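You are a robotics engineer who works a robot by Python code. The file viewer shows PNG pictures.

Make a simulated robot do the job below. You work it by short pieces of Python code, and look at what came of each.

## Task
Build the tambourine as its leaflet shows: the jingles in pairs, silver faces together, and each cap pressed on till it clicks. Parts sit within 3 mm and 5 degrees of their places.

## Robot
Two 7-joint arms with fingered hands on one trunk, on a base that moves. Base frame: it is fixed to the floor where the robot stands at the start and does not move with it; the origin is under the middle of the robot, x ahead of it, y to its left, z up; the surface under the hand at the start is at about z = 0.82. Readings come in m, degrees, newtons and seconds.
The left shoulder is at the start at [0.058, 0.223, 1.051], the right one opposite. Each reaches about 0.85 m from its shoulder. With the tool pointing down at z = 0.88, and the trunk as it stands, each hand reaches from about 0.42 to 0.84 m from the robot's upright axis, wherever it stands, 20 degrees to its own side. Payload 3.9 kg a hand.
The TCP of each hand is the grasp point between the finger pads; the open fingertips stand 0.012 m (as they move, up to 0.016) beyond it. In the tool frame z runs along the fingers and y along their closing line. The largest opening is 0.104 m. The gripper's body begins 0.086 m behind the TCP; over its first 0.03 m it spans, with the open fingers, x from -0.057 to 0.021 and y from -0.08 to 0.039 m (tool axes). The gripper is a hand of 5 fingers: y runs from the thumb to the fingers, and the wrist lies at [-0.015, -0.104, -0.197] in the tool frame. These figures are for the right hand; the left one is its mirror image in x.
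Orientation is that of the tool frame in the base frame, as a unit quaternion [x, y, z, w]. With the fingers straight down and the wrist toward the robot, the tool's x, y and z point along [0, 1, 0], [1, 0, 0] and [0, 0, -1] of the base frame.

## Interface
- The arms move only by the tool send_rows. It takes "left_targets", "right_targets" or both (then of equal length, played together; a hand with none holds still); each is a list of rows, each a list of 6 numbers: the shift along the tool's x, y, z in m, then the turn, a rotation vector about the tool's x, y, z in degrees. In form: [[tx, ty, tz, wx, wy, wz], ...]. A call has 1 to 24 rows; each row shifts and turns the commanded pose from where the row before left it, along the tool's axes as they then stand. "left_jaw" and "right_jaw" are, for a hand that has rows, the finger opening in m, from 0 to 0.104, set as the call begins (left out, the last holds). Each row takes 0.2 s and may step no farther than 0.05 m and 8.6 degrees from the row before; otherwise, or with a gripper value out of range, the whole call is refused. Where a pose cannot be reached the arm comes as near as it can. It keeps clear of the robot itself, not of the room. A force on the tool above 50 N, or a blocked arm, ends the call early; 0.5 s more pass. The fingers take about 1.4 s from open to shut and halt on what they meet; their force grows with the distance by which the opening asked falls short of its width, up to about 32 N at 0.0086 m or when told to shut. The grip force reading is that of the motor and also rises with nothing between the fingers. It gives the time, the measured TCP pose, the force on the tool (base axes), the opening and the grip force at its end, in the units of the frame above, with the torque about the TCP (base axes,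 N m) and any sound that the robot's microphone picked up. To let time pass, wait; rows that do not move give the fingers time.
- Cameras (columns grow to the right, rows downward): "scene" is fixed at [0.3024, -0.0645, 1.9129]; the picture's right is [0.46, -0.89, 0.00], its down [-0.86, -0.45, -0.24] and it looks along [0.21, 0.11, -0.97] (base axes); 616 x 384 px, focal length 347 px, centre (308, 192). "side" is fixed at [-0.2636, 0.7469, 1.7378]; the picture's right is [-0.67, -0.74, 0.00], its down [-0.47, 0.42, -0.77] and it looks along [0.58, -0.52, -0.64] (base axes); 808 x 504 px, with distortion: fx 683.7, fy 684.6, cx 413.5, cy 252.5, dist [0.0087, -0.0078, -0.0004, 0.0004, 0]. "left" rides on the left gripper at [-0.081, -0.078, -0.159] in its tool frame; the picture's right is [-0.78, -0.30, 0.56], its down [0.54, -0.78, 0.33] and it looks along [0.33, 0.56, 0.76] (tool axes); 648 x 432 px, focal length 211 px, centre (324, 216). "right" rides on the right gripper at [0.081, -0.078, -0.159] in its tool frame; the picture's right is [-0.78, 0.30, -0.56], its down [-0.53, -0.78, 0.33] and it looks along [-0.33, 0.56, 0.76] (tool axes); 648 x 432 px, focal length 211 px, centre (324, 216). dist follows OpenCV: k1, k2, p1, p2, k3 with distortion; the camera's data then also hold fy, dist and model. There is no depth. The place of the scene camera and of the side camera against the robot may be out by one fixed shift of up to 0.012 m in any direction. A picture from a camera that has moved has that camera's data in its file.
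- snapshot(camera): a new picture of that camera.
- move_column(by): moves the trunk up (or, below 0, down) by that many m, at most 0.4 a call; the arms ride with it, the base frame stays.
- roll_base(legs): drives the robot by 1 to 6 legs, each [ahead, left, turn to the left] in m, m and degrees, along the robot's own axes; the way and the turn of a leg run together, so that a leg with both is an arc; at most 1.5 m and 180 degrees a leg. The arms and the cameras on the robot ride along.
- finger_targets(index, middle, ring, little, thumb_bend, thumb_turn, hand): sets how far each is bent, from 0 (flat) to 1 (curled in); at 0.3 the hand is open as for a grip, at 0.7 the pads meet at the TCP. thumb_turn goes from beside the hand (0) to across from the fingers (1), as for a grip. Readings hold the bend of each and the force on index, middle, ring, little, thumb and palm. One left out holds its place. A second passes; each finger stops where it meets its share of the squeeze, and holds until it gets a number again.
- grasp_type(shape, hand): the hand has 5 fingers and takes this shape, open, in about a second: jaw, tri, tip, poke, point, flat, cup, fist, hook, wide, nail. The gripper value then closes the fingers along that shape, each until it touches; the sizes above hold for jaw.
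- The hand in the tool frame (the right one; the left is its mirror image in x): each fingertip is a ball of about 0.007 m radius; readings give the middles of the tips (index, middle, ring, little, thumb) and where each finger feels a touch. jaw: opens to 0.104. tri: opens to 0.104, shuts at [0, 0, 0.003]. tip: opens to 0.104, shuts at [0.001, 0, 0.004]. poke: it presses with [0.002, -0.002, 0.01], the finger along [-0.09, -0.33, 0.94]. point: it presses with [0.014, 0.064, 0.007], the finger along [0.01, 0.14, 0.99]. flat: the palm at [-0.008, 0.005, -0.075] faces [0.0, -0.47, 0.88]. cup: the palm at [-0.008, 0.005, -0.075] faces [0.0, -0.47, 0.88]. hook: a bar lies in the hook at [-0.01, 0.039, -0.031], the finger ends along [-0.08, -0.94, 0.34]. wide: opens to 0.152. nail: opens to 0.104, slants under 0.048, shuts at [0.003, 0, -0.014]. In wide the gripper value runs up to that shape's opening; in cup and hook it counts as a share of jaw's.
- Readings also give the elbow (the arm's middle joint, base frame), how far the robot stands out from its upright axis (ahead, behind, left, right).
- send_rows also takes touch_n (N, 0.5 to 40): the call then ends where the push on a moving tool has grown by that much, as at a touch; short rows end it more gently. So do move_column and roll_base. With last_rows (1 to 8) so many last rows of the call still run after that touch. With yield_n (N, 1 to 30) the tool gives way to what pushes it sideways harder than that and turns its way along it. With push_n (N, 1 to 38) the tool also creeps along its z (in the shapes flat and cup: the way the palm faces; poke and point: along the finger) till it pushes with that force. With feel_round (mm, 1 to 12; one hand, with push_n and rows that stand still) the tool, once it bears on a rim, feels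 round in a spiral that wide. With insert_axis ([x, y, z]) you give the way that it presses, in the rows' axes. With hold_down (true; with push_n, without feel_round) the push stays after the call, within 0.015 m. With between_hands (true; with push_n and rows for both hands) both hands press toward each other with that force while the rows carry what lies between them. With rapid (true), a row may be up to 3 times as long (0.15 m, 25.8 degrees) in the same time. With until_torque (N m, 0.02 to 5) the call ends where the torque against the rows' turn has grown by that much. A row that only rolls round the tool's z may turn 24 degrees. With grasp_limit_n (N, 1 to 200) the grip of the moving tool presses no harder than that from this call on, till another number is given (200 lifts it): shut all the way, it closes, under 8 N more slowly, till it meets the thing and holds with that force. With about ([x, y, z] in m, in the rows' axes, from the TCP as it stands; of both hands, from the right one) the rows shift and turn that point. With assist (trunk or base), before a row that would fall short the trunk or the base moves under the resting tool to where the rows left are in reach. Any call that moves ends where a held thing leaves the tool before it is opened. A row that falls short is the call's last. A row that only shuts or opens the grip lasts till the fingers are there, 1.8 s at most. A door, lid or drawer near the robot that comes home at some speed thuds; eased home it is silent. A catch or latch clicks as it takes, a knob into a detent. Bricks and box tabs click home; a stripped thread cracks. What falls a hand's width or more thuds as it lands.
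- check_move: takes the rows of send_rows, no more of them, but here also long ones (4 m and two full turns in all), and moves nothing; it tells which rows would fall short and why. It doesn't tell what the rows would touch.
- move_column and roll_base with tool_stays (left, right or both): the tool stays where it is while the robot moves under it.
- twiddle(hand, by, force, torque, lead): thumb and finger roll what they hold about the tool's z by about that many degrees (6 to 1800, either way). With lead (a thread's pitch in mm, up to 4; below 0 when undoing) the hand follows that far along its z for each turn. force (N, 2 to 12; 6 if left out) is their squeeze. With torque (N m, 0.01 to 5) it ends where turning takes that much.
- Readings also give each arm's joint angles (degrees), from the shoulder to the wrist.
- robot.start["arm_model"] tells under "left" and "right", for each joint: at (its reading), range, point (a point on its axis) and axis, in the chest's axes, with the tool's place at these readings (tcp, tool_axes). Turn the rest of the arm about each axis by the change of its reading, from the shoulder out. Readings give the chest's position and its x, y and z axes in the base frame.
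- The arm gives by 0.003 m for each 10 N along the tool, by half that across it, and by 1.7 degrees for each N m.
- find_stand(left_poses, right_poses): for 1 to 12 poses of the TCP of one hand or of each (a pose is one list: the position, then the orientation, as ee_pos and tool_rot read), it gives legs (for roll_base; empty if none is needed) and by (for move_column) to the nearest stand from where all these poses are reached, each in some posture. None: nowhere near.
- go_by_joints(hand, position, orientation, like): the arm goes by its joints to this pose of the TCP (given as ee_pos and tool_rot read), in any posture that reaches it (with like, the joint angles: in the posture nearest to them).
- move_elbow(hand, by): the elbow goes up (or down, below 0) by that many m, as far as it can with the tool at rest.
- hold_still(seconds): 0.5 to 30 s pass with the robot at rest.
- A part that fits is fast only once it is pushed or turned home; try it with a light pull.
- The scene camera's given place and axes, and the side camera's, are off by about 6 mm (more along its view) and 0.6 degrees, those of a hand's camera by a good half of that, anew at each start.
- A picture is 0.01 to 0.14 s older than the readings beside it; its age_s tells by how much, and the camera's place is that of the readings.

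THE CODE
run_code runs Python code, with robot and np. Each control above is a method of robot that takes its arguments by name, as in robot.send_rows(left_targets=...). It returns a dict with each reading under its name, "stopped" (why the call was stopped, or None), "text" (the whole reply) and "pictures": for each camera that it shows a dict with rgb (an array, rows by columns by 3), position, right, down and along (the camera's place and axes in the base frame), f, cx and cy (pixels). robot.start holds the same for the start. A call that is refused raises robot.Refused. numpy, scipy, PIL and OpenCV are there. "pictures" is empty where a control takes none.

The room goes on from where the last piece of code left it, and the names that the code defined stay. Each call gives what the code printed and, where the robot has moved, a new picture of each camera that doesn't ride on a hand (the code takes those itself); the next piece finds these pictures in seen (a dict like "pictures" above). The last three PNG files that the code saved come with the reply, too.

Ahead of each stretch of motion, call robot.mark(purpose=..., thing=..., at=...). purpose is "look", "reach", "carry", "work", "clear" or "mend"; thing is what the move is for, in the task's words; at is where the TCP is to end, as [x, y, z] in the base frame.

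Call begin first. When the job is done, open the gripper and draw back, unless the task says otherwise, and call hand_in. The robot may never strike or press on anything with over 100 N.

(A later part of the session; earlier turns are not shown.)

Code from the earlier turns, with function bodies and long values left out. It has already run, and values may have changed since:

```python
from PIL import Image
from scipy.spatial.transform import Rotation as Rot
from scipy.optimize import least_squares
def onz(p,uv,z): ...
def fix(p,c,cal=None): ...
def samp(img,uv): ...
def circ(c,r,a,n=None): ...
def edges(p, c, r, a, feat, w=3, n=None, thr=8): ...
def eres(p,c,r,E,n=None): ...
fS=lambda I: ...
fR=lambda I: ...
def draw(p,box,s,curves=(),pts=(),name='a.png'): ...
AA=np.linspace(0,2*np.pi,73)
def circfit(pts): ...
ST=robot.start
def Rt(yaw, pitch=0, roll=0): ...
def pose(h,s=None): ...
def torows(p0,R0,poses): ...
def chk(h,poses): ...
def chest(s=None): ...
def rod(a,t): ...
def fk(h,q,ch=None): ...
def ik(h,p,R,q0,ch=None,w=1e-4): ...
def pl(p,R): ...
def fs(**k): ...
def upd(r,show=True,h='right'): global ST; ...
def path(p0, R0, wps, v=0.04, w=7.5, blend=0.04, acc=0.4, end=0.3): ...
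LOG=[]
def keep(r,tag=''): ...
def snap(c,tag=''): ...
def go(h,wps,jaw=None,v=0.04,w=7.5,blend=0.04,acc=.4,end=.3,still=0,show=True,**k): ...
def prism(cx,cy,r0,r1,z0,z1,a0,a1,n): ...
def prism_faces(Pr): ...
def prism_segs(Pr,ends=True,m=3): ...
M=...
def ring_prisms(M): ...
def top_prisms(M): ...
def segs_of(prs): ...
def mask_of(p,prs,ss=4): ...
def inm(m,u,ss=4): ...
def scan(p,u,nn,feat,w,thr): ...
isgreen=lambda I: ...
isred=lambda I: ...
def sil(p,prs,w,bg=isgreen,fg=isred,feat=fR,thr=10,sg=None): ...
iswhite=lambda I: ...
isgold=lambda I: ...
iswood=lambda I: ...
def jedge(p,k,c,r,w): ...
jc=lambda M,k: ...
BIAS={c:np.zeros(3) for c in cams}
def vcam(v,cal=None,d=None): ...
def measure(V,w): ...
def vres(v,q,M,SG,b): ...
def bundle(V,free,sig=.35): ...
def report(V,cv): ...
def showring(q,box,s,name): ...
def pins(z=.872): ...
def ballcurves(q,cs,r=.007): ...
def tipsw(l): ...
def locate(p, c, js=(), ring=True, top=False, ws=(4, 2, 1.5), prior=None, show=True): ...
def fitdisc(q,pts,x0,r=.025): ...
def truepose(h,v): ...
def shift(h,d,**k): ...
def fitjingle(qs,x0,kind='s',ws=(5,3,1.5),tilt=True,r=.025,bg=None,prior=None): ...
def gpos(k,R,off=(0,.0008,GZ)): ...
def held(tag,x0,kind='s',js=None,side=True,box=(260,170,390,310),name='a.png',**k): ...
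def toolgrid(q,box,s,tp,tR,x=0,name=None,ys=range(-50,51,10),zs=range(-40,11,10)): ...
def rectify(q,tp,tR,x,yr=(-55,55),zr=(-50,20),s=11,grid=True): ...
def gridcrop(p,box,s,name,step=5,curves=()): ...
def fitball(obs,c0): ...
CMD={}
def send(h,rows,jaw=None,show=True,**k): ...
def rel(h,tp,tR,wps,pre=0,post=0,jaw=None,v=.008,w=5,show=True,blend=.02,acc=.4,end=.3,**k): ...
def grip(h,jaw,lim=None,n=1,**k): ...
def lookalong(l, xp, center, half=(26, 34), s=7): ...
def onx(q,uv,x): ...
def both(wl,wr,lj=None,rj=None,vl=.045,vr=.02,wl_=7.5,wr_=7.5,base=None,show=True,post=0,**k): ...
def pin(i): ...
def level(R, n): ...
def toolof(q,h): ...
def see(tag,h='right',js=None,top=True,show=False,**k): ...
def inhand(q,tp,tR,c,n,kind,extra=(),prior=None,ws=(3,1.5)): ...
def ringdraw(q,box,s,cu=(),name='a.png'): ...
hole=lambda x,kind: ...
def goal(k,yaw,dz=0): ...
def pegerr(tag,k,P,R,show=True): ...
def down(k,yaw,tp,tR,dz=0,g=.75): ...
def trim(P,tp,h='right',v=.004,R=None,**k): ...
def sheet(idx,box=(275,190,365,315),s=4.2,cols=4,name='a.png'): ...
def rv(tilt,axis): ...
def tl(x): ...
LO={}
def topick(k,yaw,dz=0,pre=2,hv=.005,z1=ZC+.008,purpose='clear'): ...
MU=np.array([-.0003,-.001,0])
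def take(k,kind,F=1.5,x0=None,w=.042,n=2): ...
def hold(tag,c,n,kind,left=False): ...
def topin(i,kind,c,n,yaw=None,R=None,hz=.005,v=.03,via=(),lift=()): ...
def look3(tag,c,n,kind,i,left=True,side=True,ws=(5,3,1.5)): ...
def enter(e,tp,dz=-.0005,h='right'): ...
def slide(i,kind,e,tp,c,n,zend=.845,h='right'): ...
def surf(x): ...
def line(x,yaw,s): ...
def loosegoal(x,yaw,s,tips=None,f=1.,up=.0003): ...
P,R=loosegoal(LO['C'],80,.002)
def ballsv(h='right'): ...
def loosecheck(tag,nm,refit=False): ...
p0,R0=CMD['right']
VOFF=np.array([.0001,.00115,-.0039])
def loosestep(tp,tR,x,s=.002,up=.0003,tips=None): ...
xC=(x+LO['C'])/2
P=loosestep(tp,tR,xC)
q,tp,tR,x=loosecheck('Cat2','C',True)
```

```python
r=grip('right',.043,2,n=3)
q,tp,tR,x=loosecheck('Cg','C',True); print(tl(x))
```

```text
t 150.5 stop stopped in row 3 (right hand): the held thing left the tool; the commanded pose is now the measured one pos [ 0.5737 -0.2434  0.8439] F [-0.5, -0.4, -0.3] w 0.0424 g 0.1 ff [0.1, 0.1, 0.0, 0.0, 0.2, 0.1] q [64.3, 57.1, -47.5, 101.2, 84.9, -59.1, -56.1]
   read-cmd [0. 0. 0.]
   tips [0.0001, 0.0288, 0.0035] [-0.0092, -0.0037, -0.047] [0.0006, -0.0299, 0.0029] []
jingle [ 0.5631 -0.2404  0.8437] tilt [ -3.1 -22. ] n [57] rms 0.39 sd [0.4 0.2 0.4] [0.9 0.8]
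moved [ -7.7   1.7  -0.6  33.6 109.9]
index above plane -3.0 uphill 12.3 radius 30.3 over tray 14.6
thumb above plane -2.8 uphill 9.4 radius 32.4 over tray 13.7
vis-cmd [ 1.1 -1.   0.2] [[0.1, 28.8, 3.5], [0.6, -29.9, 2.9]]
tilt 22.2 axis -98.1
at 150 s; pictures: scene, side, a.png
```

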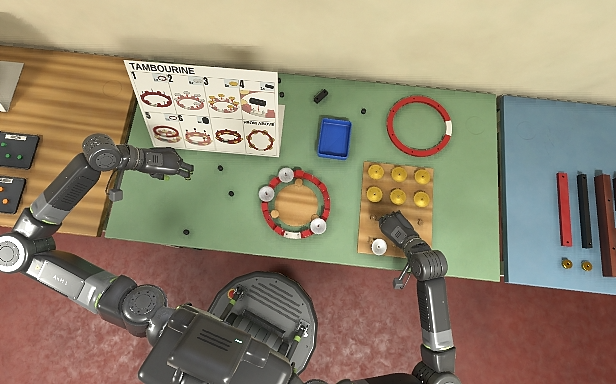

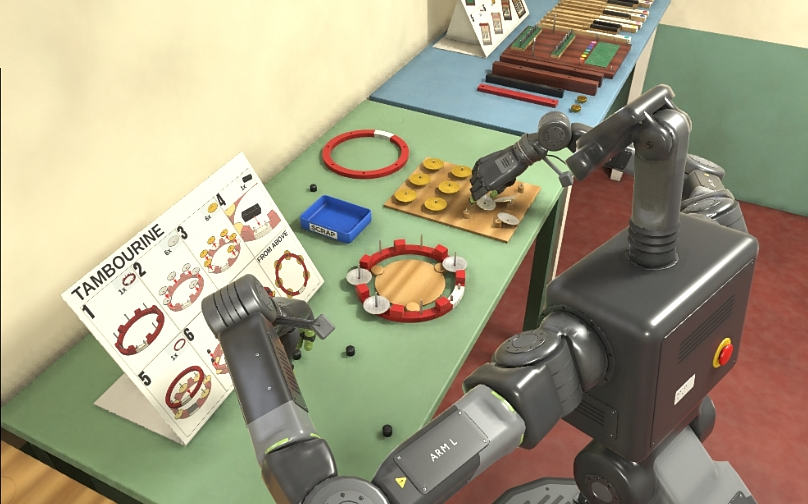

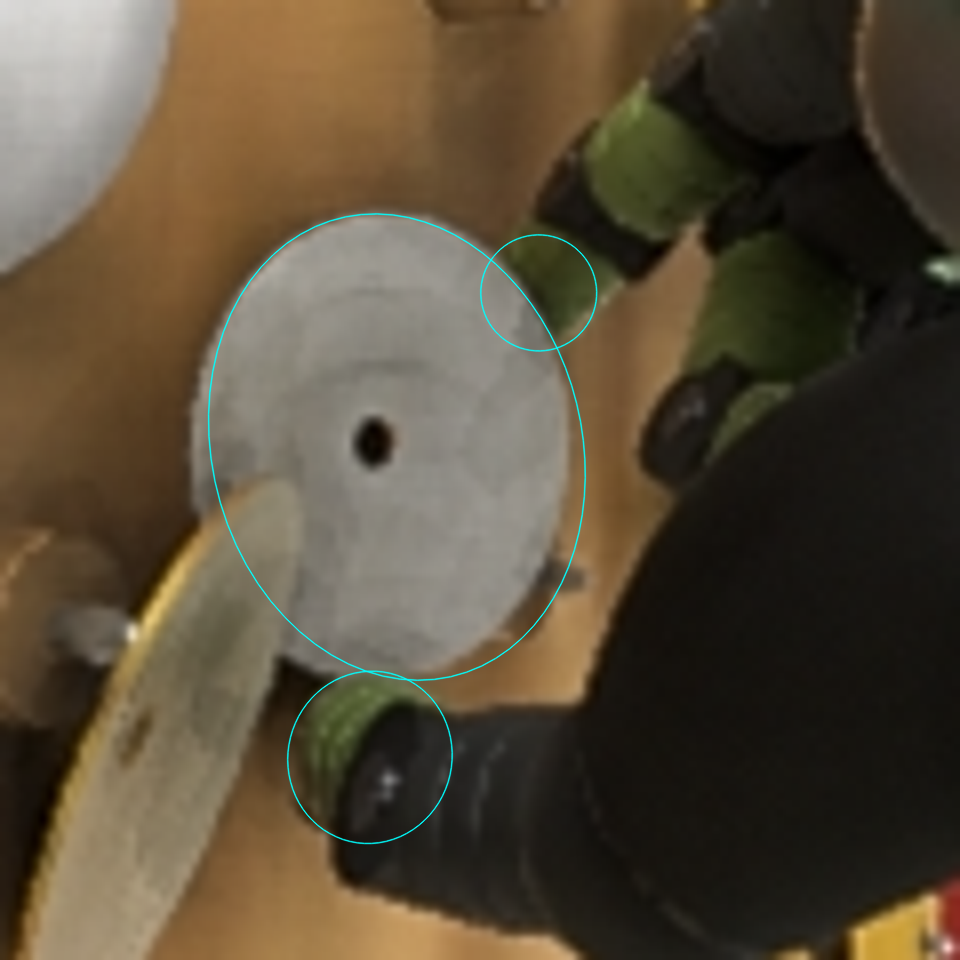

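```python
VOFF=np.array([-.0003,.00135,-.0031])
qs_=fix(robot.snapshot(camera='side')['pictures']['side'],'side')
x=fitjingle([q],np.r_[onz(q,[260+375/8,190+445/8],.842),rv(25,-130)],'s',ws=(5,3,2,1.5),prior=np.array([.01,.01,.002,.3,.3])); print(x,tl(x))
draw(q,(260,190,380,310),8,[circ(x[:3],.025,AA,x[3:])],name='b.png')
r=grip('right',.060,n=2)
q,tp,tR=see('Copen'); x=fitjingle([q],x,'s',ws=(7,5,3,2,1.5),prior=np.array([.01,.01,.002,.3,.3])); print(x,tl(x))
draw(q,(230,170,380,320),7,[circ(x[:3],.025,AA,x[3:]),circ(LO['B'][:3],.025,AA,LO['B'][3:])],name='a.png');
```

```text
jingle [ 0.5645 -0.2404  0.8407] tilt [  7.2 -19.2] n [106] rms 0.18 sd [0.5 0.2 0.4] [0.5 0.5]
[ 0.5645 -0.2404  0.8407  0.1253 -0.3353] tilt 20.5 axis -69.5
t 151.4 stop None pos [ 0.5737 -0.2434  0.8439] F [-0.4, -0.3, 0.0] w 0.0581 g 0.1 ff [0.0, 0.0, 0.0, 0.0, 0.0, 0.0] q [64.3, 57.1, -47.5, 101.2, 84.9, -59.1, -56.1]
   read-cmd [0. 0. 0.]
   tips [-0.0004, 0.0363, 0.0032] [-0.0092, -0.0037, -0.047] [0.0003, -0.0376, 0.0027] []
jingle [ 0.5644 -0.2405  0.8402] tilt [ -0.1 -18.7] n [110] rms 0.15 sd [0.4 0.2 0.3] [0.4 0.4]
[ 0.5644 -0.2405  0.8402 -0.0023 -0.3261] tilt 18.7 axis -90.4
at 151 s; pictures: scene, side, b.png, a.png
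```

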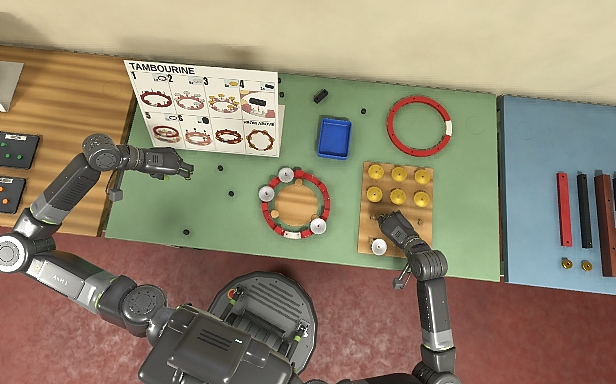

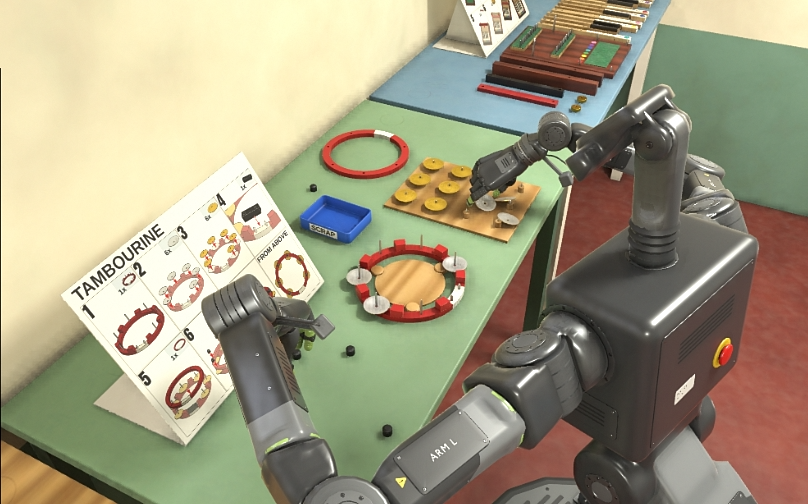

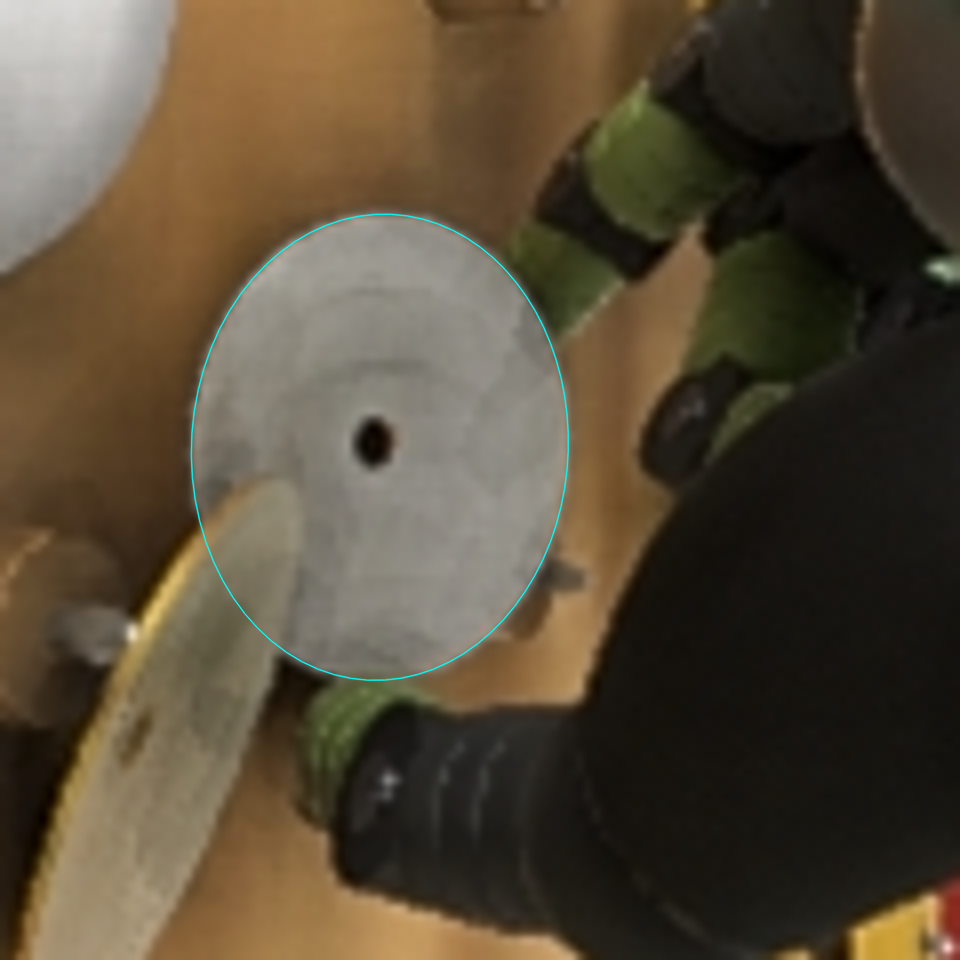

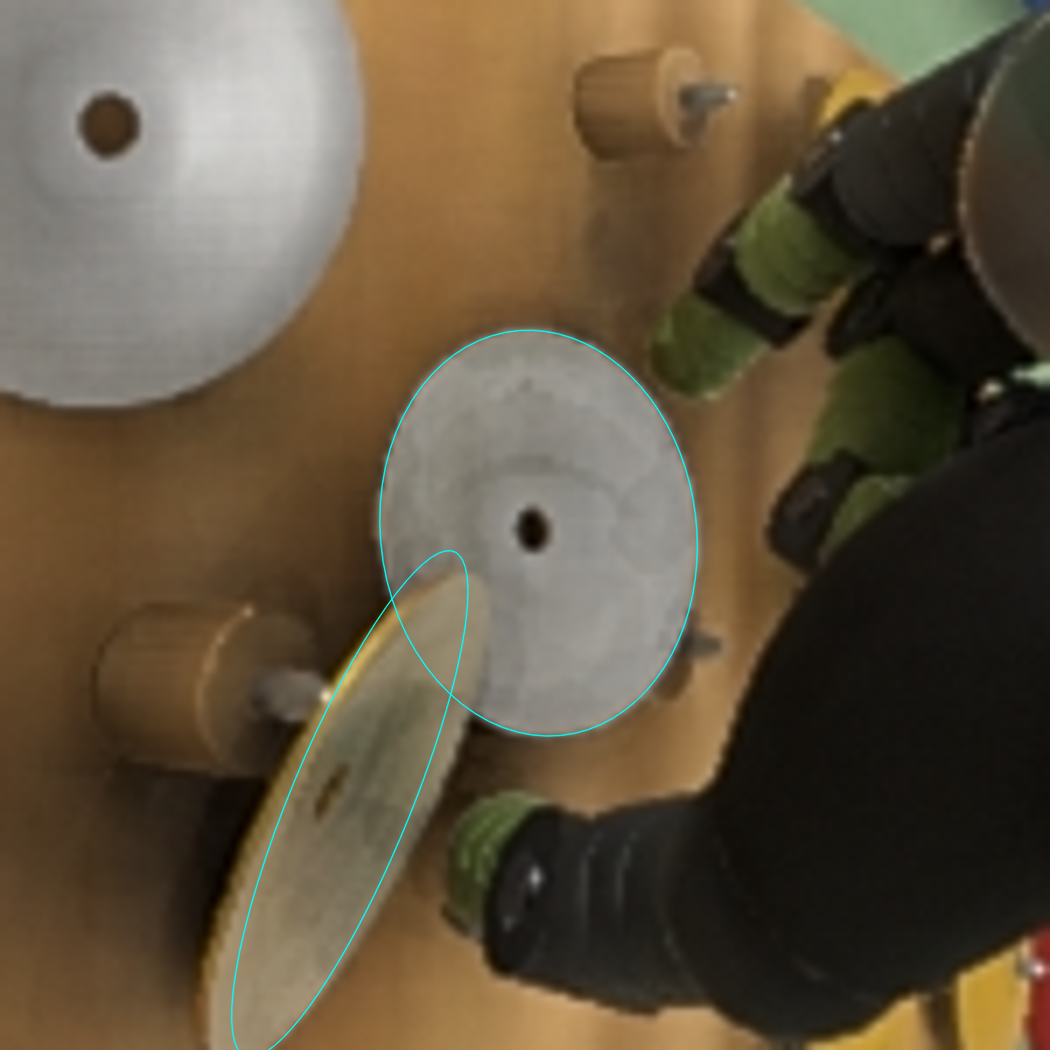

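```python
LO['C']=x
xB=fitjingle([q,fix(robot.snapshot(camera='side')['pictures']['side'],'side')],LO['B']+[.001,-.001,0,0,0],'s',ws=(4,3,2,1.5),prior=np.array([.004,.004,.001,.1,.1])); print(xB,tl(xB))
TIPS=(np.array([-.0001,.03,.0037]),np.array([.0006,-.031,.0027]))
P,R=loosegoal(xB,78,.001,tips=TIPS,f=.6,up=0); p0,R0=CMD['right']
robot.mark(purpose='mend',thing='silver-up jingle that slid off its peg',at=[float(v) for v in P])
A1=P-R.apply([0,0,.016]); print(P,A1)
rel('right',p0,R0,[(p0+[0,0,.028],R0),(A1-R.apply([0,0,.016]),R),(A1-MU,R)],v=.02,w=7.5,blend=.012,jaw=.058) if False else None
ps=path(p0,R0,[(p0+[0,0,.028],R0),(A1-R.apply([0,0,.016]),R),(A1-MU,R)],.02,7.5,.012,.4,.3); print(len(ps))
send('right',torows(p0,R0,ps))
LO['B']=xB
q,tp,tR,x=loosecheck('Bpre','B',True); print(x,tl(x))
Image.fromarray(q['rgb']).resize((1296,864),Image.BICUBIC).save('b.png')
```

```text
jingle [ 0.5413 -0.2797  0.844 ] tilt [12.4 26.4] n [19, 0] rms 0.2 sd [1.3 0.5 0.9] [1.2 0.6]
[ 0.5413 -0.2797  0.844   0.217   0.4612] tilt 29.2 axis 64.8
[ 0.5398 -0.281   0.8437] [ 0.5439 -0.2841  0.8588]
11
t 154.0 stop None pos [ 0.5434 -0.284   0.8574] F [0.5, 0.4, 0.1] w 0.058 g 0.0 ff [0.0, 0.0, 0.0, 0.0, 0.0, 0.0] q [76.5, 44.1, -47.3, 59.6, 111.0, -98.8, -57.8]
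   read-cmd [-0.8 -0.9 -1.4]
jingle [ 0.5401 -0.2801  0.8439] tilt [13.7 25.1] n [96] rms 0.19 sd [0.1 0.2 0.3] [0.6 0.4]
moved [ -1.3  -0.4  -0.1  21.6 -22.6]
index above plane 14.3 uphill 14.0 radius 37.1 over tray 32.1
thumb above plane 15.2 uphill -9.1 radius 37.0 over tray 21.9
vis-cmd [-1.  -0.5 -1.6] [[-0.4, 36.3, 3.2], [0.3, -37.6, 2.7]]
[ 0.5401 -0.2801  0.8439  0.2385  0.4386] tilt 28.6 axis 61.5
at 154 s; pictures: scene, side, a.png, b.png
```

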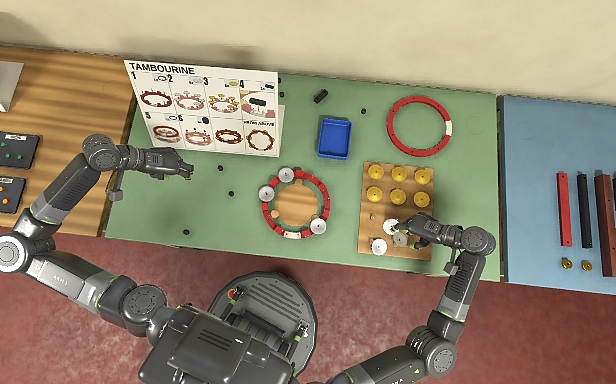

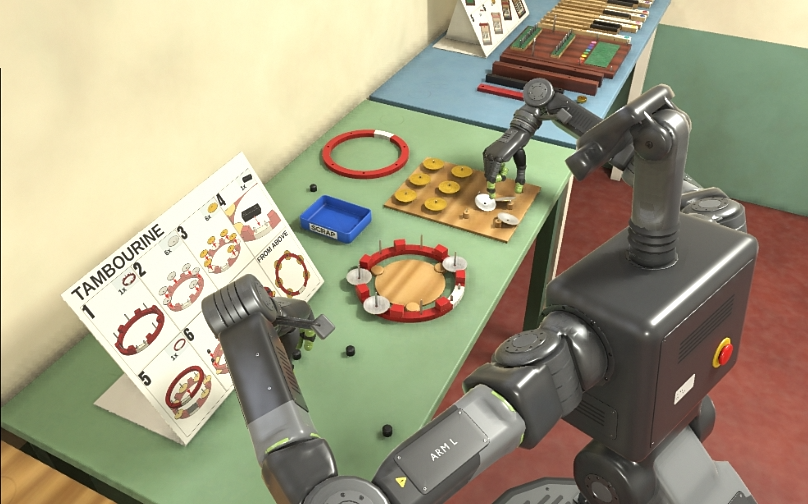

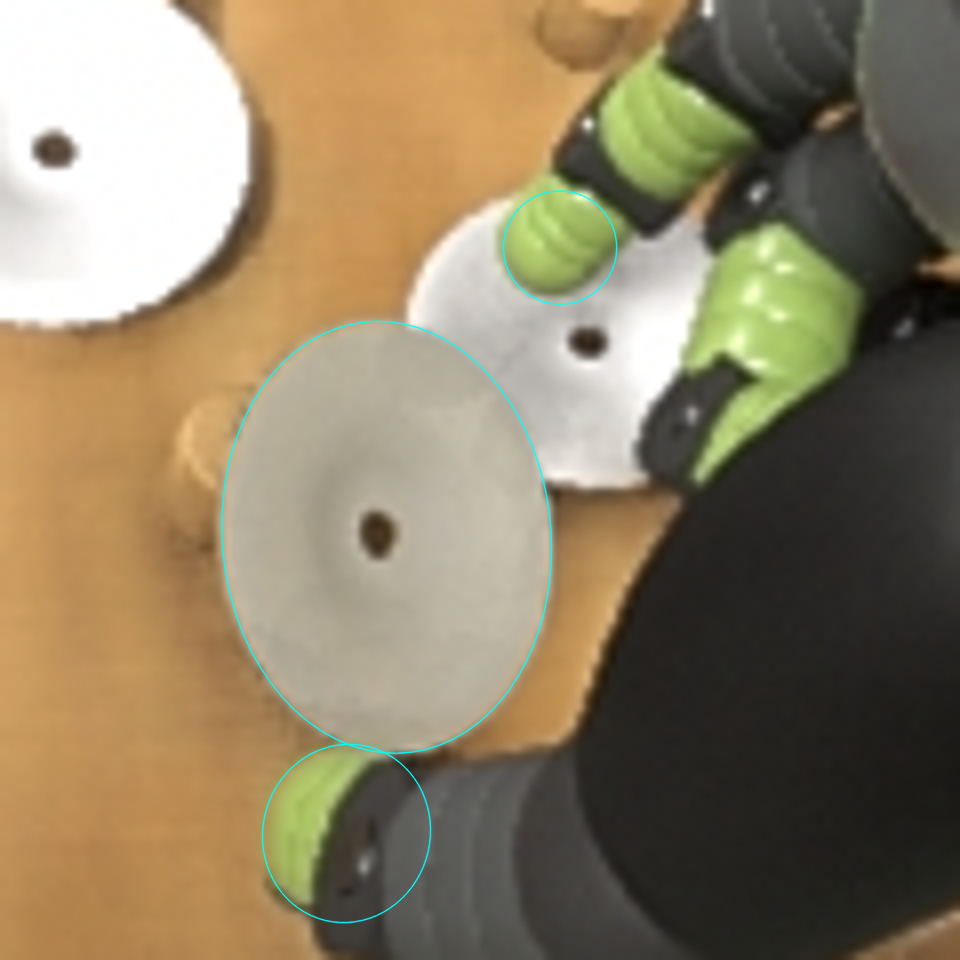

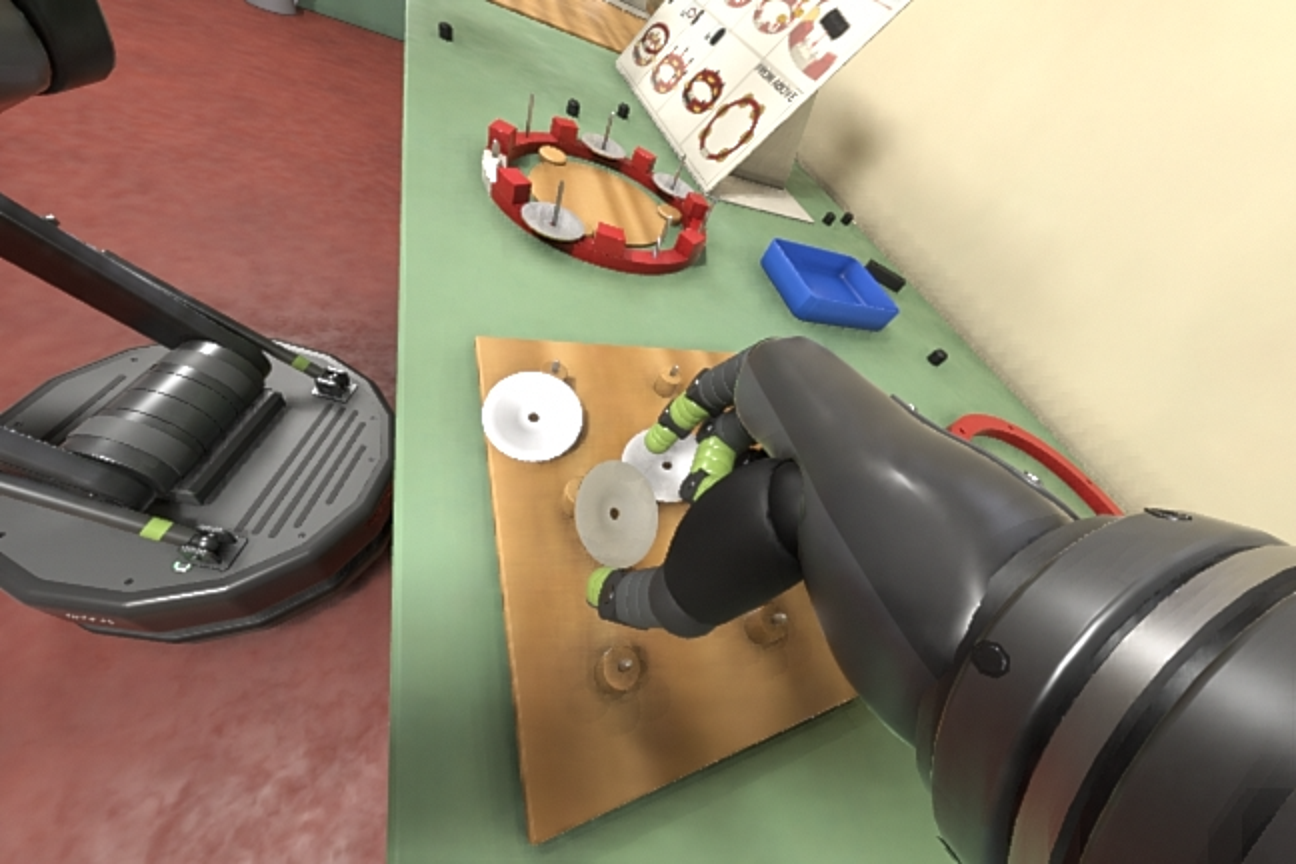

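```python
Qd={l['tag']:l.get('q') for l in LOG}
xB=fitjingle([Qd['Bpre']],x,'s',ws=(2,1.5),prior=np.array([.003,.003,.0003,.2,.2])); print(xB,tl(xB))
xB2=fitjingle([Qd['Bpre'],Qd['Copen'],fix(robot.snapshot(camera='side')['pictures']['side'],'side')],xB,'s',ws=(2,1.5),prior=np.array([.003,.003,.002,.2,.2])); print(xB2,tl(xB2))
LO['C']=fitjingle([Qd['Bpre'],Qd['Copen']],LO['C'],'s',ws=(2,1.5),bg=lambda I:I[:,0]>I[:,2]*1.5); print(LO['C'],tl(LO['C']))
LO['B']=xB
for yaw in (62,66,70,74):
    for s in (0,.0015):
        c0,y,n=line(xB,yaw,s); o=[]
        for d_,r_ in ((.037,.0065),(.031,.0065)):
            b=c0+y*d_; o+=[np.linalg.norm(surf(LO['C'])-b,axis=1).min()-r_,np.linalg.norm(surf(LO['C'])-(b-[0,0,.0065]+y*.002),axis=1).min()-.003]
        print(yaw,s,'clear',np.round(np.array(o)*1000,1),'ball z',np.round(((c0+y*.037)[2]-.8304)*1000,1),np.round(((c0-y*.037)[2]-.8304)*1000,1))
```

```text
jingle [ 0.5401 -0.2801  0.8439] tilt [13.7 25.1] n [96] rms 0.19 sd [0.1 0.2 0.3] [0.6 0.3]
[ 0.5401 -0.2801  0.8439  0.2399  0.4379] tilt 28.6 axis 61.3
jingle [ 0.5402 -0.28    0.8437] tilt [14.1 24.8] n [96, 18, 52] rms 0.22 sd [0.1 0.1 0.2] [0.4 0.3]
[ 0.5402 -0.28    0.8437  0.2459  0.4336] tilt 28.6 axis 60.4
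jingle [ 0.5644 -0.2405  0.8402] tilt [  0.3 -18.6] n [35, 104] rms 0.17 sd [0.1 0.1 0.1] [0.4 0.3]
[ 0.5644 -0.2405  0.8402  0.0045 -0.3247] tilt 18.6 axis -89.2
62 0 clear [ 2.5 -0.1  2.1 -0.6] ball z 13.1 12.6
62 0.0015 clear [3.6 0.7 3.2 0.4] ball z 13.8 13.3
66 0 clear [4.5 1.7 3.9 1.1] ball z 14.5 11.2
66 0.0015 clear [5.5 2.8 4.8 2.1] ball z 15.2 11.9
70 0 clear [6.2 3.8 5.3 2.9] ball z 15.9 9.8
70 0.0015 clear [7.  4.4 6.2 4. ] ball z 16.6 10.5
74 0 clear [7.8 5.1 6.7 4.4] ball z 17.3 8.4
74 0.0015 clear [8.7 6.  7.6 5.1] ball z 17.9 9.1
at 154 s; pictures: none, as the robot has not moved
```

```python
LO['B']=(xB+xB2)/2
P,R=loosegoal(LO['B'],66,.001,tips=TIPS,f=.6,up=0); p0,R0=CMD['right']
Rc=R*(tR.inv()*R0)   # keep the present orientation offset out
ps=path(p0,R0,[(P-R.apply([0,0,.010])-MU,Rc),(P-R.apply([0,0,.004])-MU,Rc)],.004,5,.004,.5,.4); print(len(ps))
send('right',torows(p0,R0,ps))
q,tp,tR,x=loosecheck('Bpre2','B',True); print(x,tl(x),(R.inv()*tR).as_rotvec(degrees=True),tR.inv().apply(P-tp)*1000)
```

```text
6
t 155.6 stop None pos [ 0.5382 -0.2814  0.8464] F [0.0, -0.5, 0.3] w 0.058 g 0.1 ff [0.0, 0.0, 0.1, 0.0, 0.0, 0.0] q [73.6, 49.9, -49.1, 71.2, 108.9, -88.3, -44.4]
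   read-cmd [-1.4 -0.6 -1.1]
jingle [ 0.5391 -0.2801  0.8437] tilt [13.5 24.6] n [95] rms 0.16 sd [0.1 0.1 0.4] [0.5 0.3]
moved [-1.   0.  -0.1 -6.7 -7. ]
index above plane 3.3 uphill 5.8 radius 36.2 over tray 18.4
thumb above plane 2.6 uphill -1.7 radius 37.8 over tray 14.2
vis-cmd [-2.3 -0.3 -0.9] [[-0.4, 36.3, 3.2], [0.3, -37.6, 2.7]]
[ 0.5391 -0.2801  0.8437  0.2362  0.4288] tilt 28.0 axis 61.2 [ 0.1131 -0.2272 -0.1114] [-1.7257  0.2415  2.5447]
at 156 s; pictures: scene, side, a.png
```

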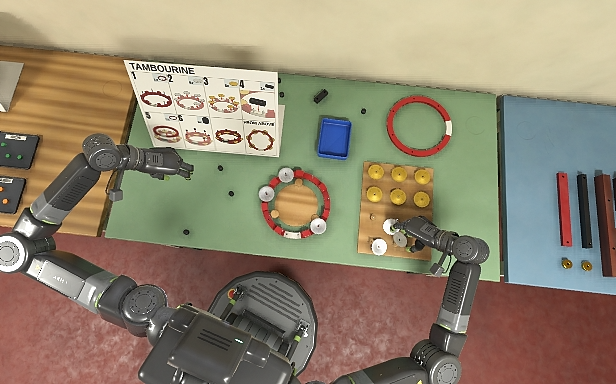

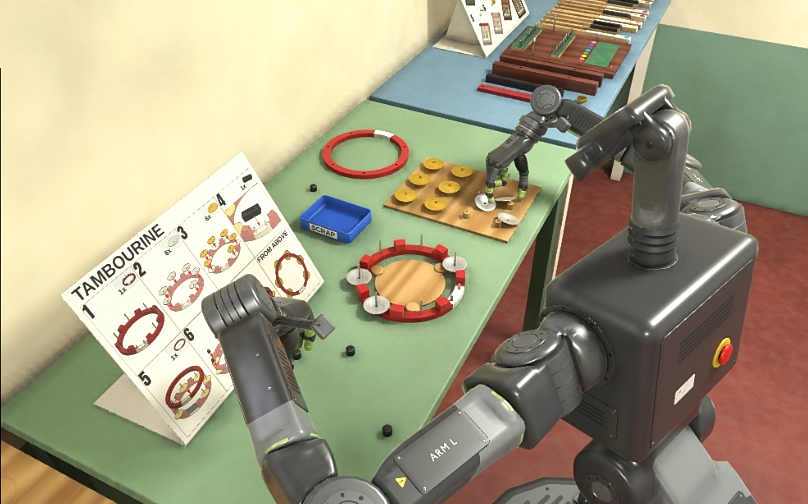

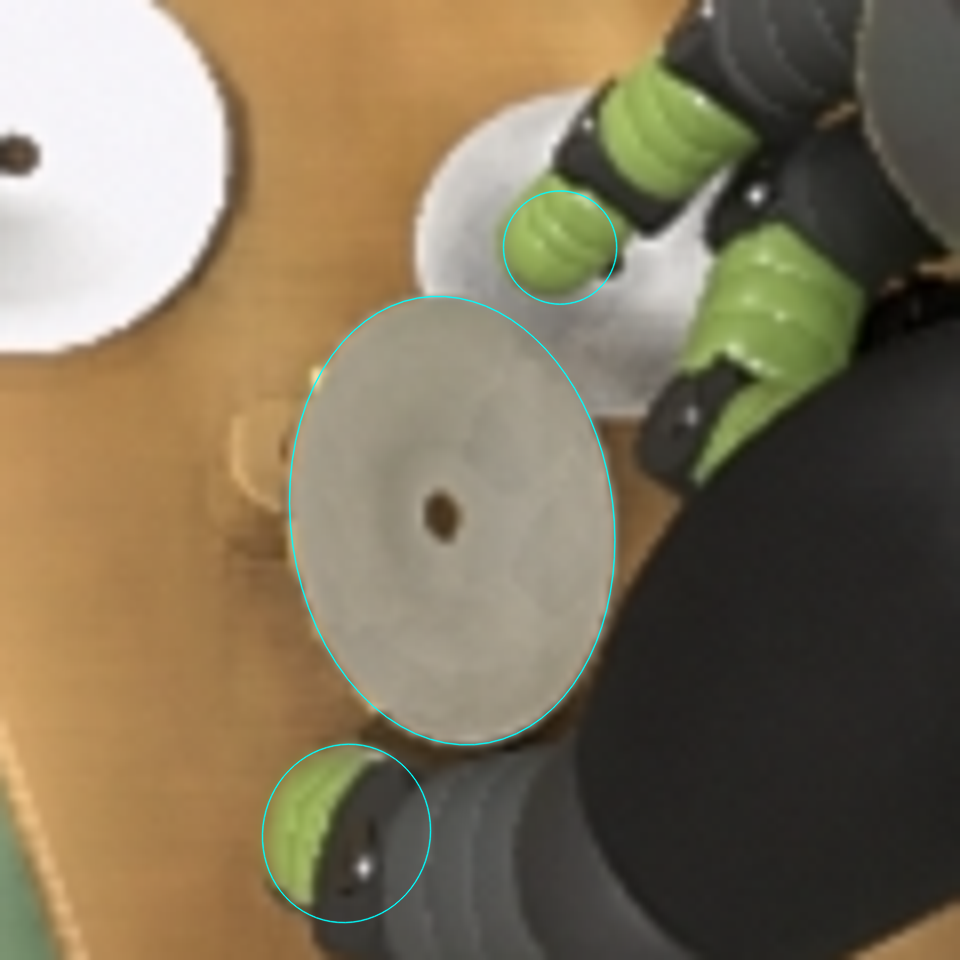

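```python
print(BIAS)
for nm in 'AC':
    for t in ('Bpre','Bpre2'):
        print(nm,t,np.round((fitjingle([ [l for l in LOG if l['tag']==t][-1]['q'] ],LO[nm],'s',ws=(2.5,1.5),prior=np.array([.003,.003,.0001,.02,.02]),bg=lambda I:I[:,0]>I[:,2]*1.5)-LO[nm])*1000,1))
```

```text
{'scene': array([-0.0104,  0.0266, -0.128 ]), 'side': array([ 0.0122,  0.0517, -0.0191]), 'left': array([-0.1875,  0.3135,  0.0327]), 'right': array([-0.1082,  0.1705,  0.0181])}
jingle [ 0.4891 -0.2339  0.84  ] tilt [16.9 -3. ] n [104] rms 0.12 sd [0.1 0.1 0.1] [0.5 0.7]
A Bpre [ 0.7 -0.5  0.  11.7  1. ]
jingle [ 0.4883 -0.2336  0.8399] tilt [16.1 -3.1] n [104] rms 0.12 sd [0.1 0.1 0.1] [0.5 0.8]
A Bpre2 [-0.1 -0.2 -0.  -2.2 -0.1]
jingle [ 0.5643 -0.2409  0.8402] tilt [  0.2 -18.4] n [36] rms 0.19 sd [0.2 0.2 0.1] [0.6 0.9]
C Bpre [-0.2 -0.3 -0.  -1.6  4.3]
jingle [ 0.5636 -0.2404  0.8402] tilt [ -0.6 -18.8] n [39] rms 0.13 sd [0.2 0.2 0.1] [0.6 1. ]
C Bpre2 [ -0.9   0.2  -0.  -14.2  -3.9]
at 156 s; pictures: none, as the robot has not moved
```

```python
def dedge(q,x,w,others=()):
    A3=np.linspace(0,2*np.pi,90,endpoint=False); a,e,n=edges(q,x[:3],.025,A3,fS,w,n=x[3:])
    I=samp(q['rgb'],e-1.7*n); O=samp(q['rgb'],e+2.2*n)
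    ok=(I.min(1)>70)&(I.max(1)<I.min(1)*1.35)&(O[:,0]>O[:,2]*1.45)&(O[:,0]>O[:,1]*1.08)
    # leave out the side where the gold rim face shows
    N=Rot.from_rotvec([*x[3:],0]).apply([0,0,1]); X=circ(x[:3],.025,a,x[3:]); v=q['position']-X; v/=np.linalg.norm(v,axis=1)[:,None]
    rad=(X-x[:3])/.025; wt=np.where((v*rad).sum(1)>.45,.4,1.)
    return a[ok],e[ok],n[ok],wt[ok]
def joint(VW,X,ws=(2.5,1.5),show=True):
    # VW: list of (log entry, disc keys); X: dict key -> pose; refines cameras and discs together
    SG=dict(ring=segs_of(ring_prisms(M)).mean(1),top=segs_of(top_prisms(M)).mean(1)); ks=sorted({k for _,kk in VW for k in kk}); nv=len(VW)
    z=np.r_[np.concatenate([L['v']['d'] for L,_ in VW]),np.concatenate([X[k] for k in ks])]; z0=z.copy()
    pr=np.r_[[.002]*3,[np.radians(.3)]*3]; gx=lambda z,k:z[6*nv+5*ks.index(k):][:5]
    for w in ws:
        E=[{k:dedge(vcam(L['v'],None,z[6*i:6*i+6]),gx(z,k),w) for k in kk} for i,(L,kk) in enumerate(VW)]
        def f(z):
            r=[]
            for i,(L,kk) in enumerate(VW):
                q=vcam(L['v'],None,z[6*i:6*i+6]); e=[vres(L['v'],q,M,SG,BIAS[L['c']])/.45]
                for k in kk:
                    a,p_,n,wt=E[i][k]
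                    if len(a)>5: x=gx(z,k); e.append((eres(q,x[:3],.025,(a,p_,n),x[3:])+.16)/.25*wt)
                e=np.concatenate(e); r+=[np.sign(e)*np.sqrt(2*(np.sqrt(1+e*e)-1))*.6,z[6*i:6*i+6]/pr]
            return np.concatenate(r+[(z[6*nv:]-z0[6*nv:])/np.tile([.003,.003,.003,.2,.2],len(ks))])
        z=least_squares(f,z,x_scale=.001,max_nfev=8).x
    for i,(L,kk) in enumerate(VW):
        q=vcam(L['v'],None,z[6*i:6*i+6])
        if show: print(L['tag'],'tool moved',np.round((toolof(q,L['c'])[0]-toolof(L['q'],L['c'])[0])*1000,1),{k:len(E[i][k][0]) for k in kk})
        L['q']=q; L['v']['d']=z[6*i:6*i+6]
    for k in ks:
        X[k]=gx(z,k)
        if show: print(k,X[k][:3],tl(X[k]))
    return X
LG=lambda t:[l for l in LOG if l['tag']==t][-1]
X=dict(A=LO['A'].copy(),B=LO['B'].copy(),C=LO['C'].copy(),B0=np.r_[.5393,-.2785,.8439,rv(28.4,73)],C0=np.r_[.5705,-.2421,.8444,rv(28.5,-100.4)])
VW=[(LG('Cfell'),['A','B0','C0']),(LG('s02d'),['A','B0','C0']),(LG('s12d'),['A','B0','C0']),(LG('Cat'),['A','C0']),(LG('Cat2'),['A','C0']),(LG('Copen'),['A','B','C']),(LG('Bpre'),['A','B','C']),(LG('Bpre2'),['A','B','C'])]
X=joint(VW,X)
def gap(L,x,show=True):
    tp,tR=toolof(L['q'],'right'); n=Rot.from_rotvec([*x[3:],0]).apply([0,0,1]); up=np.array([0,0,1])-n*n[2]; up/=np.linalg.norm(up); o=[]
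    for nm_,t in zip(('index','thumb'),(L['tips'][0],L['tips'][4])):
        t=np.r_[t[:2],3.7e-3 if nm_=='index' else 2.7e-3]; b=tp+tR.apply(t+VOFF); d=b-(x[:3]-n*.0007); o.append([d@n,d@up,np.linalg.norm(d-n*(d@n)),b[2]-.8304])
    o=np.array(o)*1000
    if show: print(L['tag'],'[above plane, uphill, radius, over tray] index',np.round(o[0],1),'thumb',np.round(o[1],1))
    return o
gap(LG('Cat'),X['C0']); gap(LG('Cat2'),X['C0']); gap(LG('Bpre2'),X['B']);
```

```text
Cfell tool moved [-0.  0.  0.] {'A': 77, 'B0': 78, 'C0': 69}
s02d tool moved [ 0.1 -0.   0. ] {'A': 77, 'B0': 79, 'C0': 76}
s12d tool moved [-0.2 -0.1  0.4] {'A': 90, 'B0': 67, 'C0': 76}
Cat tool moved [-0.4 -0.1 -0.1] {'A': 90, 'C0': 76}
Cat2 tool moved [-0.4 -0.  -0.1] {'A': 90, 'C0': 78}
Copen tool moved [-0.4  0.  -0.1] {'A': 90, 'B': 8, 'C': 80}
Bpre tool moved [-0.8  0.4  0. ] {'A': 78, 'B': 63, 'C': 25}
Bpre2 tool moved [0.1 0.1 0.2] {'A': 78, 'B': 61, 'C': 30}
A [ 0.4884 -0.2333  0.8398] tilt 16.8 axis -11.3
B [ 0.5391 -0.2801  0.8445] tilt 28.8 axis 61.2
B0 [ 0.5393 -0.2785  0.844 ] tilt 28.5 axis 73.8
C [ 0.5636 -0.2406  0.8405] tilt 18.3 axis -91.3
C0 [ 0.5704 -0.2423  0.8445] tilt 29.0 axis -100.1
Cat [above plane, uphill, radius, over tray] index [-0.5  4.1 35.4 15. ] thumb [-0.4  2.3 37.3 14.2]
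Cat2 [above plane, uphill, radius, over tray] index [-1.7  4.5 36.3 14.1] thumb [-2.   2.5 36.5 12.9]
Bpre2 [above plane, uphill, radius, over tray] index [ 2.2  5.5 36.4 18.1] thumb [ 2.1 -2.  37.6 14.4]
at 156 s; pictures: none, as the robot has not moved
```

```python
def fixstep(L,x,s=.7,up=0.):
    o=gap(L,x,False); n=Rot.from_rotvec([*x[3:],0]).apply([0,0,1]); u=np.array([0,0,1])-n*n[2]; u/=np.linalg.norm(u); tp,tR=toolof(L['q'],'right')
    d=-n*(o[:,0].mean()+up)+u*(s-o[:,1].mean())+tR.apply([0,1,0])*((o[1,2]-7.1)-(o[0,2]-6.2))/2
    return d*.001,tp,tR
def nudge(d,h='right',rot=(0,0,0),n=None):
    p0,R0=CMD[h]; n=n or (1 if np.linalg.norm(d)<.0015 else 2); print('   step',np.round(d*1000,1))
    return send(h,[[float(v) for v in np.r_[R0.inv().apply(d)/n,np.array(rot)/n]]]*n)
d,tp,tR=fixstep(LG('Bpre2'),X['B']); nudge(d*.92)
q,tp,tR=see('Bat')
VW=[(LG('s12d'),['A']),(LG('Cfell'),['A']),(LG('Copen'),['A','B','C']),(LG('Bpre'),['A','B','C']),(LG('Bpre2'),['A','B','C']),(LG('Bat'),['A','B','C'])]
X=joint(VW,X); gap(LG('Bat'),X['B']); print(ST['right_ft_force'])
draw(LG('Bat')['q'],(260,190,380,310),8,[circ(X[k][:3],.025,AA,X[k][3:]) for k in 'ABC']);
```

```text
step [-0.   0.2 -2.2]
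t 156.4 stop None pos [ 0.5372 -0.2797  0.8434] F [0.2, 0.3, 0.4] w 0.058 g 0.0 ff [0.0, 0.0, 0.0, 0.0, 0.1, 0.0] q [73.1, 50.1, -49.0, 71.6, 108.8, -88.0, -44.4]
   read-cmd [-2.4  0.8 -1.9]
s12d tool moved [ 0.2 -0.  -0.2] {'A': 90}
Cfell tool moved [ 0.1 -0.  -0.1] {'A': 77}
Copen tool moved [ 0.1 -0.1  0. ] {'A': 90, 'B': 8, 'C': 80}
Bpre tool moved [ 0.1 -0.1 -0. ] {'A': 78, 'B': 63, 'C': 25}
Bpre2 tool moved [ 0.1 -0.1 -0. ] {'A': 78, 'B': 61, 'C': 30}
Bat tool moved [ 0.2 -0.1  0. ] {'A': 79, 'B': 48, 'C': 26}
A [ 0.4885 -0.2334  0.8398] tilt 16.8 axis -11.4
B [ 0.5392 -0.2802  0.8445] tilt 28.7 axis 61.1
C [ 0.5636 -0.2407  0.8406] tilt 18.2 axis -91.2
Bat [above plane, uphill, radius, over tray] index [-0.7  5.3 36.4 15.5] thumb [-0.8 -2.3 37.5 11.7]
[0.2, 0.3, 0.4]
at 156 s; pictures: scene, side, a.png
```

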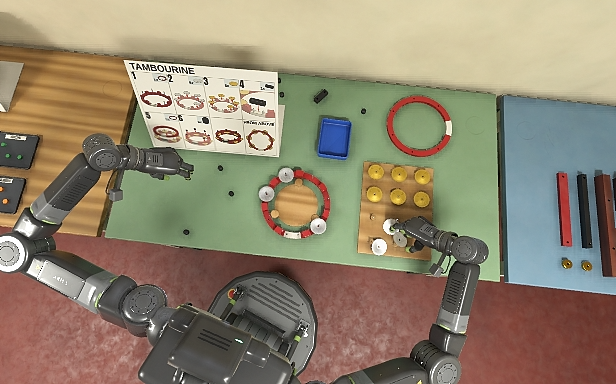

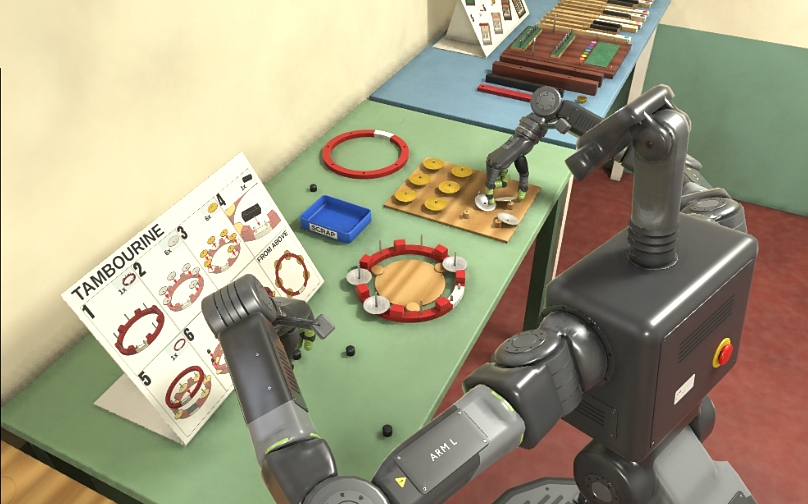

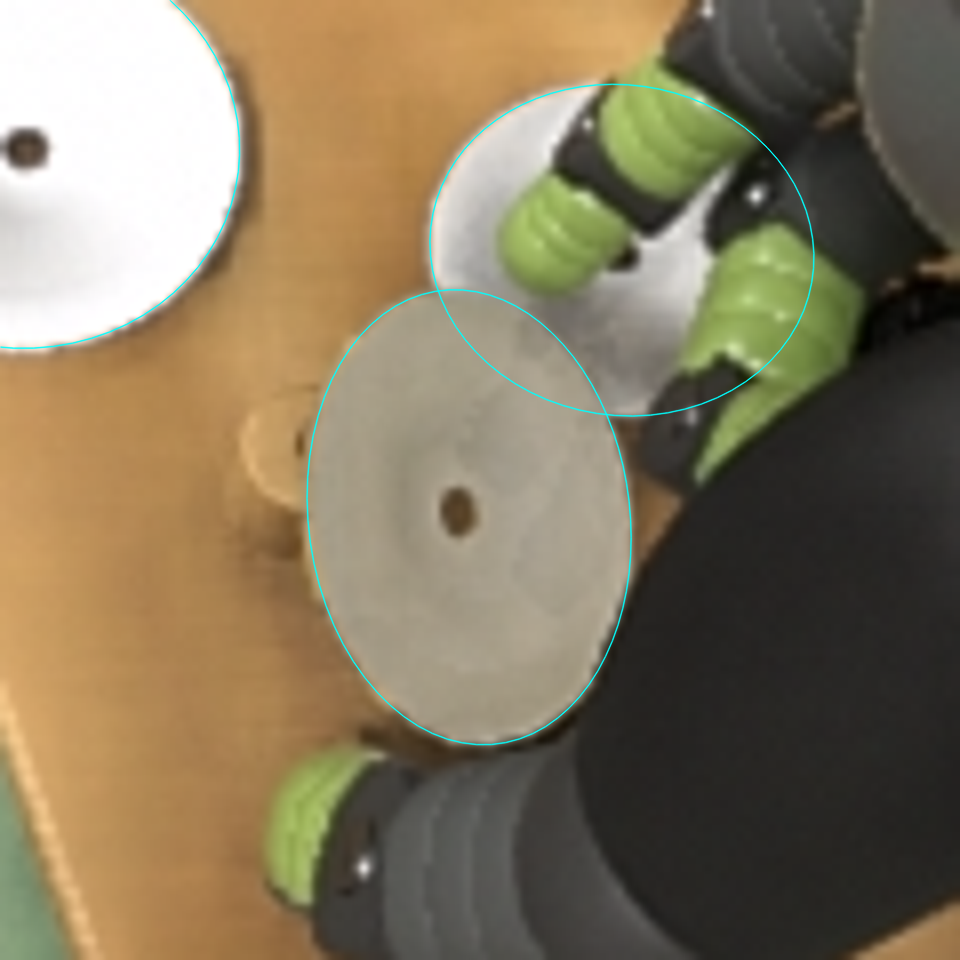

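```python
d,tp,tR=fixstep(LG('Bat'),X['B'],s=.6,up=-.1); nudge(d)
q,tp,tR=see('Bat2')
VW=[(LG('s12d'),['A']),(LG('Cfell'),['A']),(LG('Copen'),['A','B','C']),(LG('Bpre'),['A','B','C']),(LG('Bpre2'),['A','B','C']),(LG('Bat2'),['A','B','C'])]
X=joint(VW,X,show=False); o=gap(LG('Bat2'),X['B'])
if abs(o[:,0].mean()-.1)<.55:
    r=grip('right',.043,2,n=3)
    q,tp,tR=see('Bg'); x=fitjingle([q],X['B'],'s',ws=(4,2,1.5),prior=np.array([.003,.003,.0005,.2,.2])); print((x-X['B'])*1000,tl(x))
    draw(q,(260,190,380,310),8,[circ(x[:3],.025,AA,x[3:])]);
```

```text
step [ 1.1 -0.5  0.3]
t 157.0 stop None pos [ 0.5394 -0.2815  0.844 ] F [-0.9, 0.3, -0.9] w 0.058 g 0.0 ff [0.0, 0.1, 0.0, 0.0, 0.0, 0.0] q [73.4, 49.7, -49.1, 70.8, 108.7, -88.2, -44.7]
   read-cmd [-1.3 -0.5 -1.6]
Bat2 [above plane, uphill, radius, over tray] index [ 0.4  3.5 36.6 15.5] thumb [ 0.2 -3.8 37.3 11.8]
t 158.3 stop None pos [ 0.5392 -0.2815  0.8441] F [-0.3, -0.1, 0.3] w 0.0446 g 1.6 ff [2.1, 0.1, 0.1, 0.0, 2.2, 0.0] q [73.4, 49.7, -49.1, 70.9, 108.7, -88.2, -44.7]
   read-cmd [-1.5 -0.5 -1.5]
   tips [-0.0006, 0.0301, 0.0045] [-0.0092, -0.0042, -0.0504] [0.0004, -0.0312, 0.0026] [('right_touch', [[0.0002, 0.0239, 0.0033], None, None, None, [0.0, -0.0254, 0.0028]])]
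jingle [ 0.5394 -0.2794  0.8436] tilt [12.2 25. ] n [100] rms 0.34 sd [0.2 0.2 0.4] [0.4 0.3]
[  0.1189   0.7893  -0.8785 -28.4839  -4.5944] tilt 27.8 axis 64.0
at 158 s; pictures: scene, side, a.png
```

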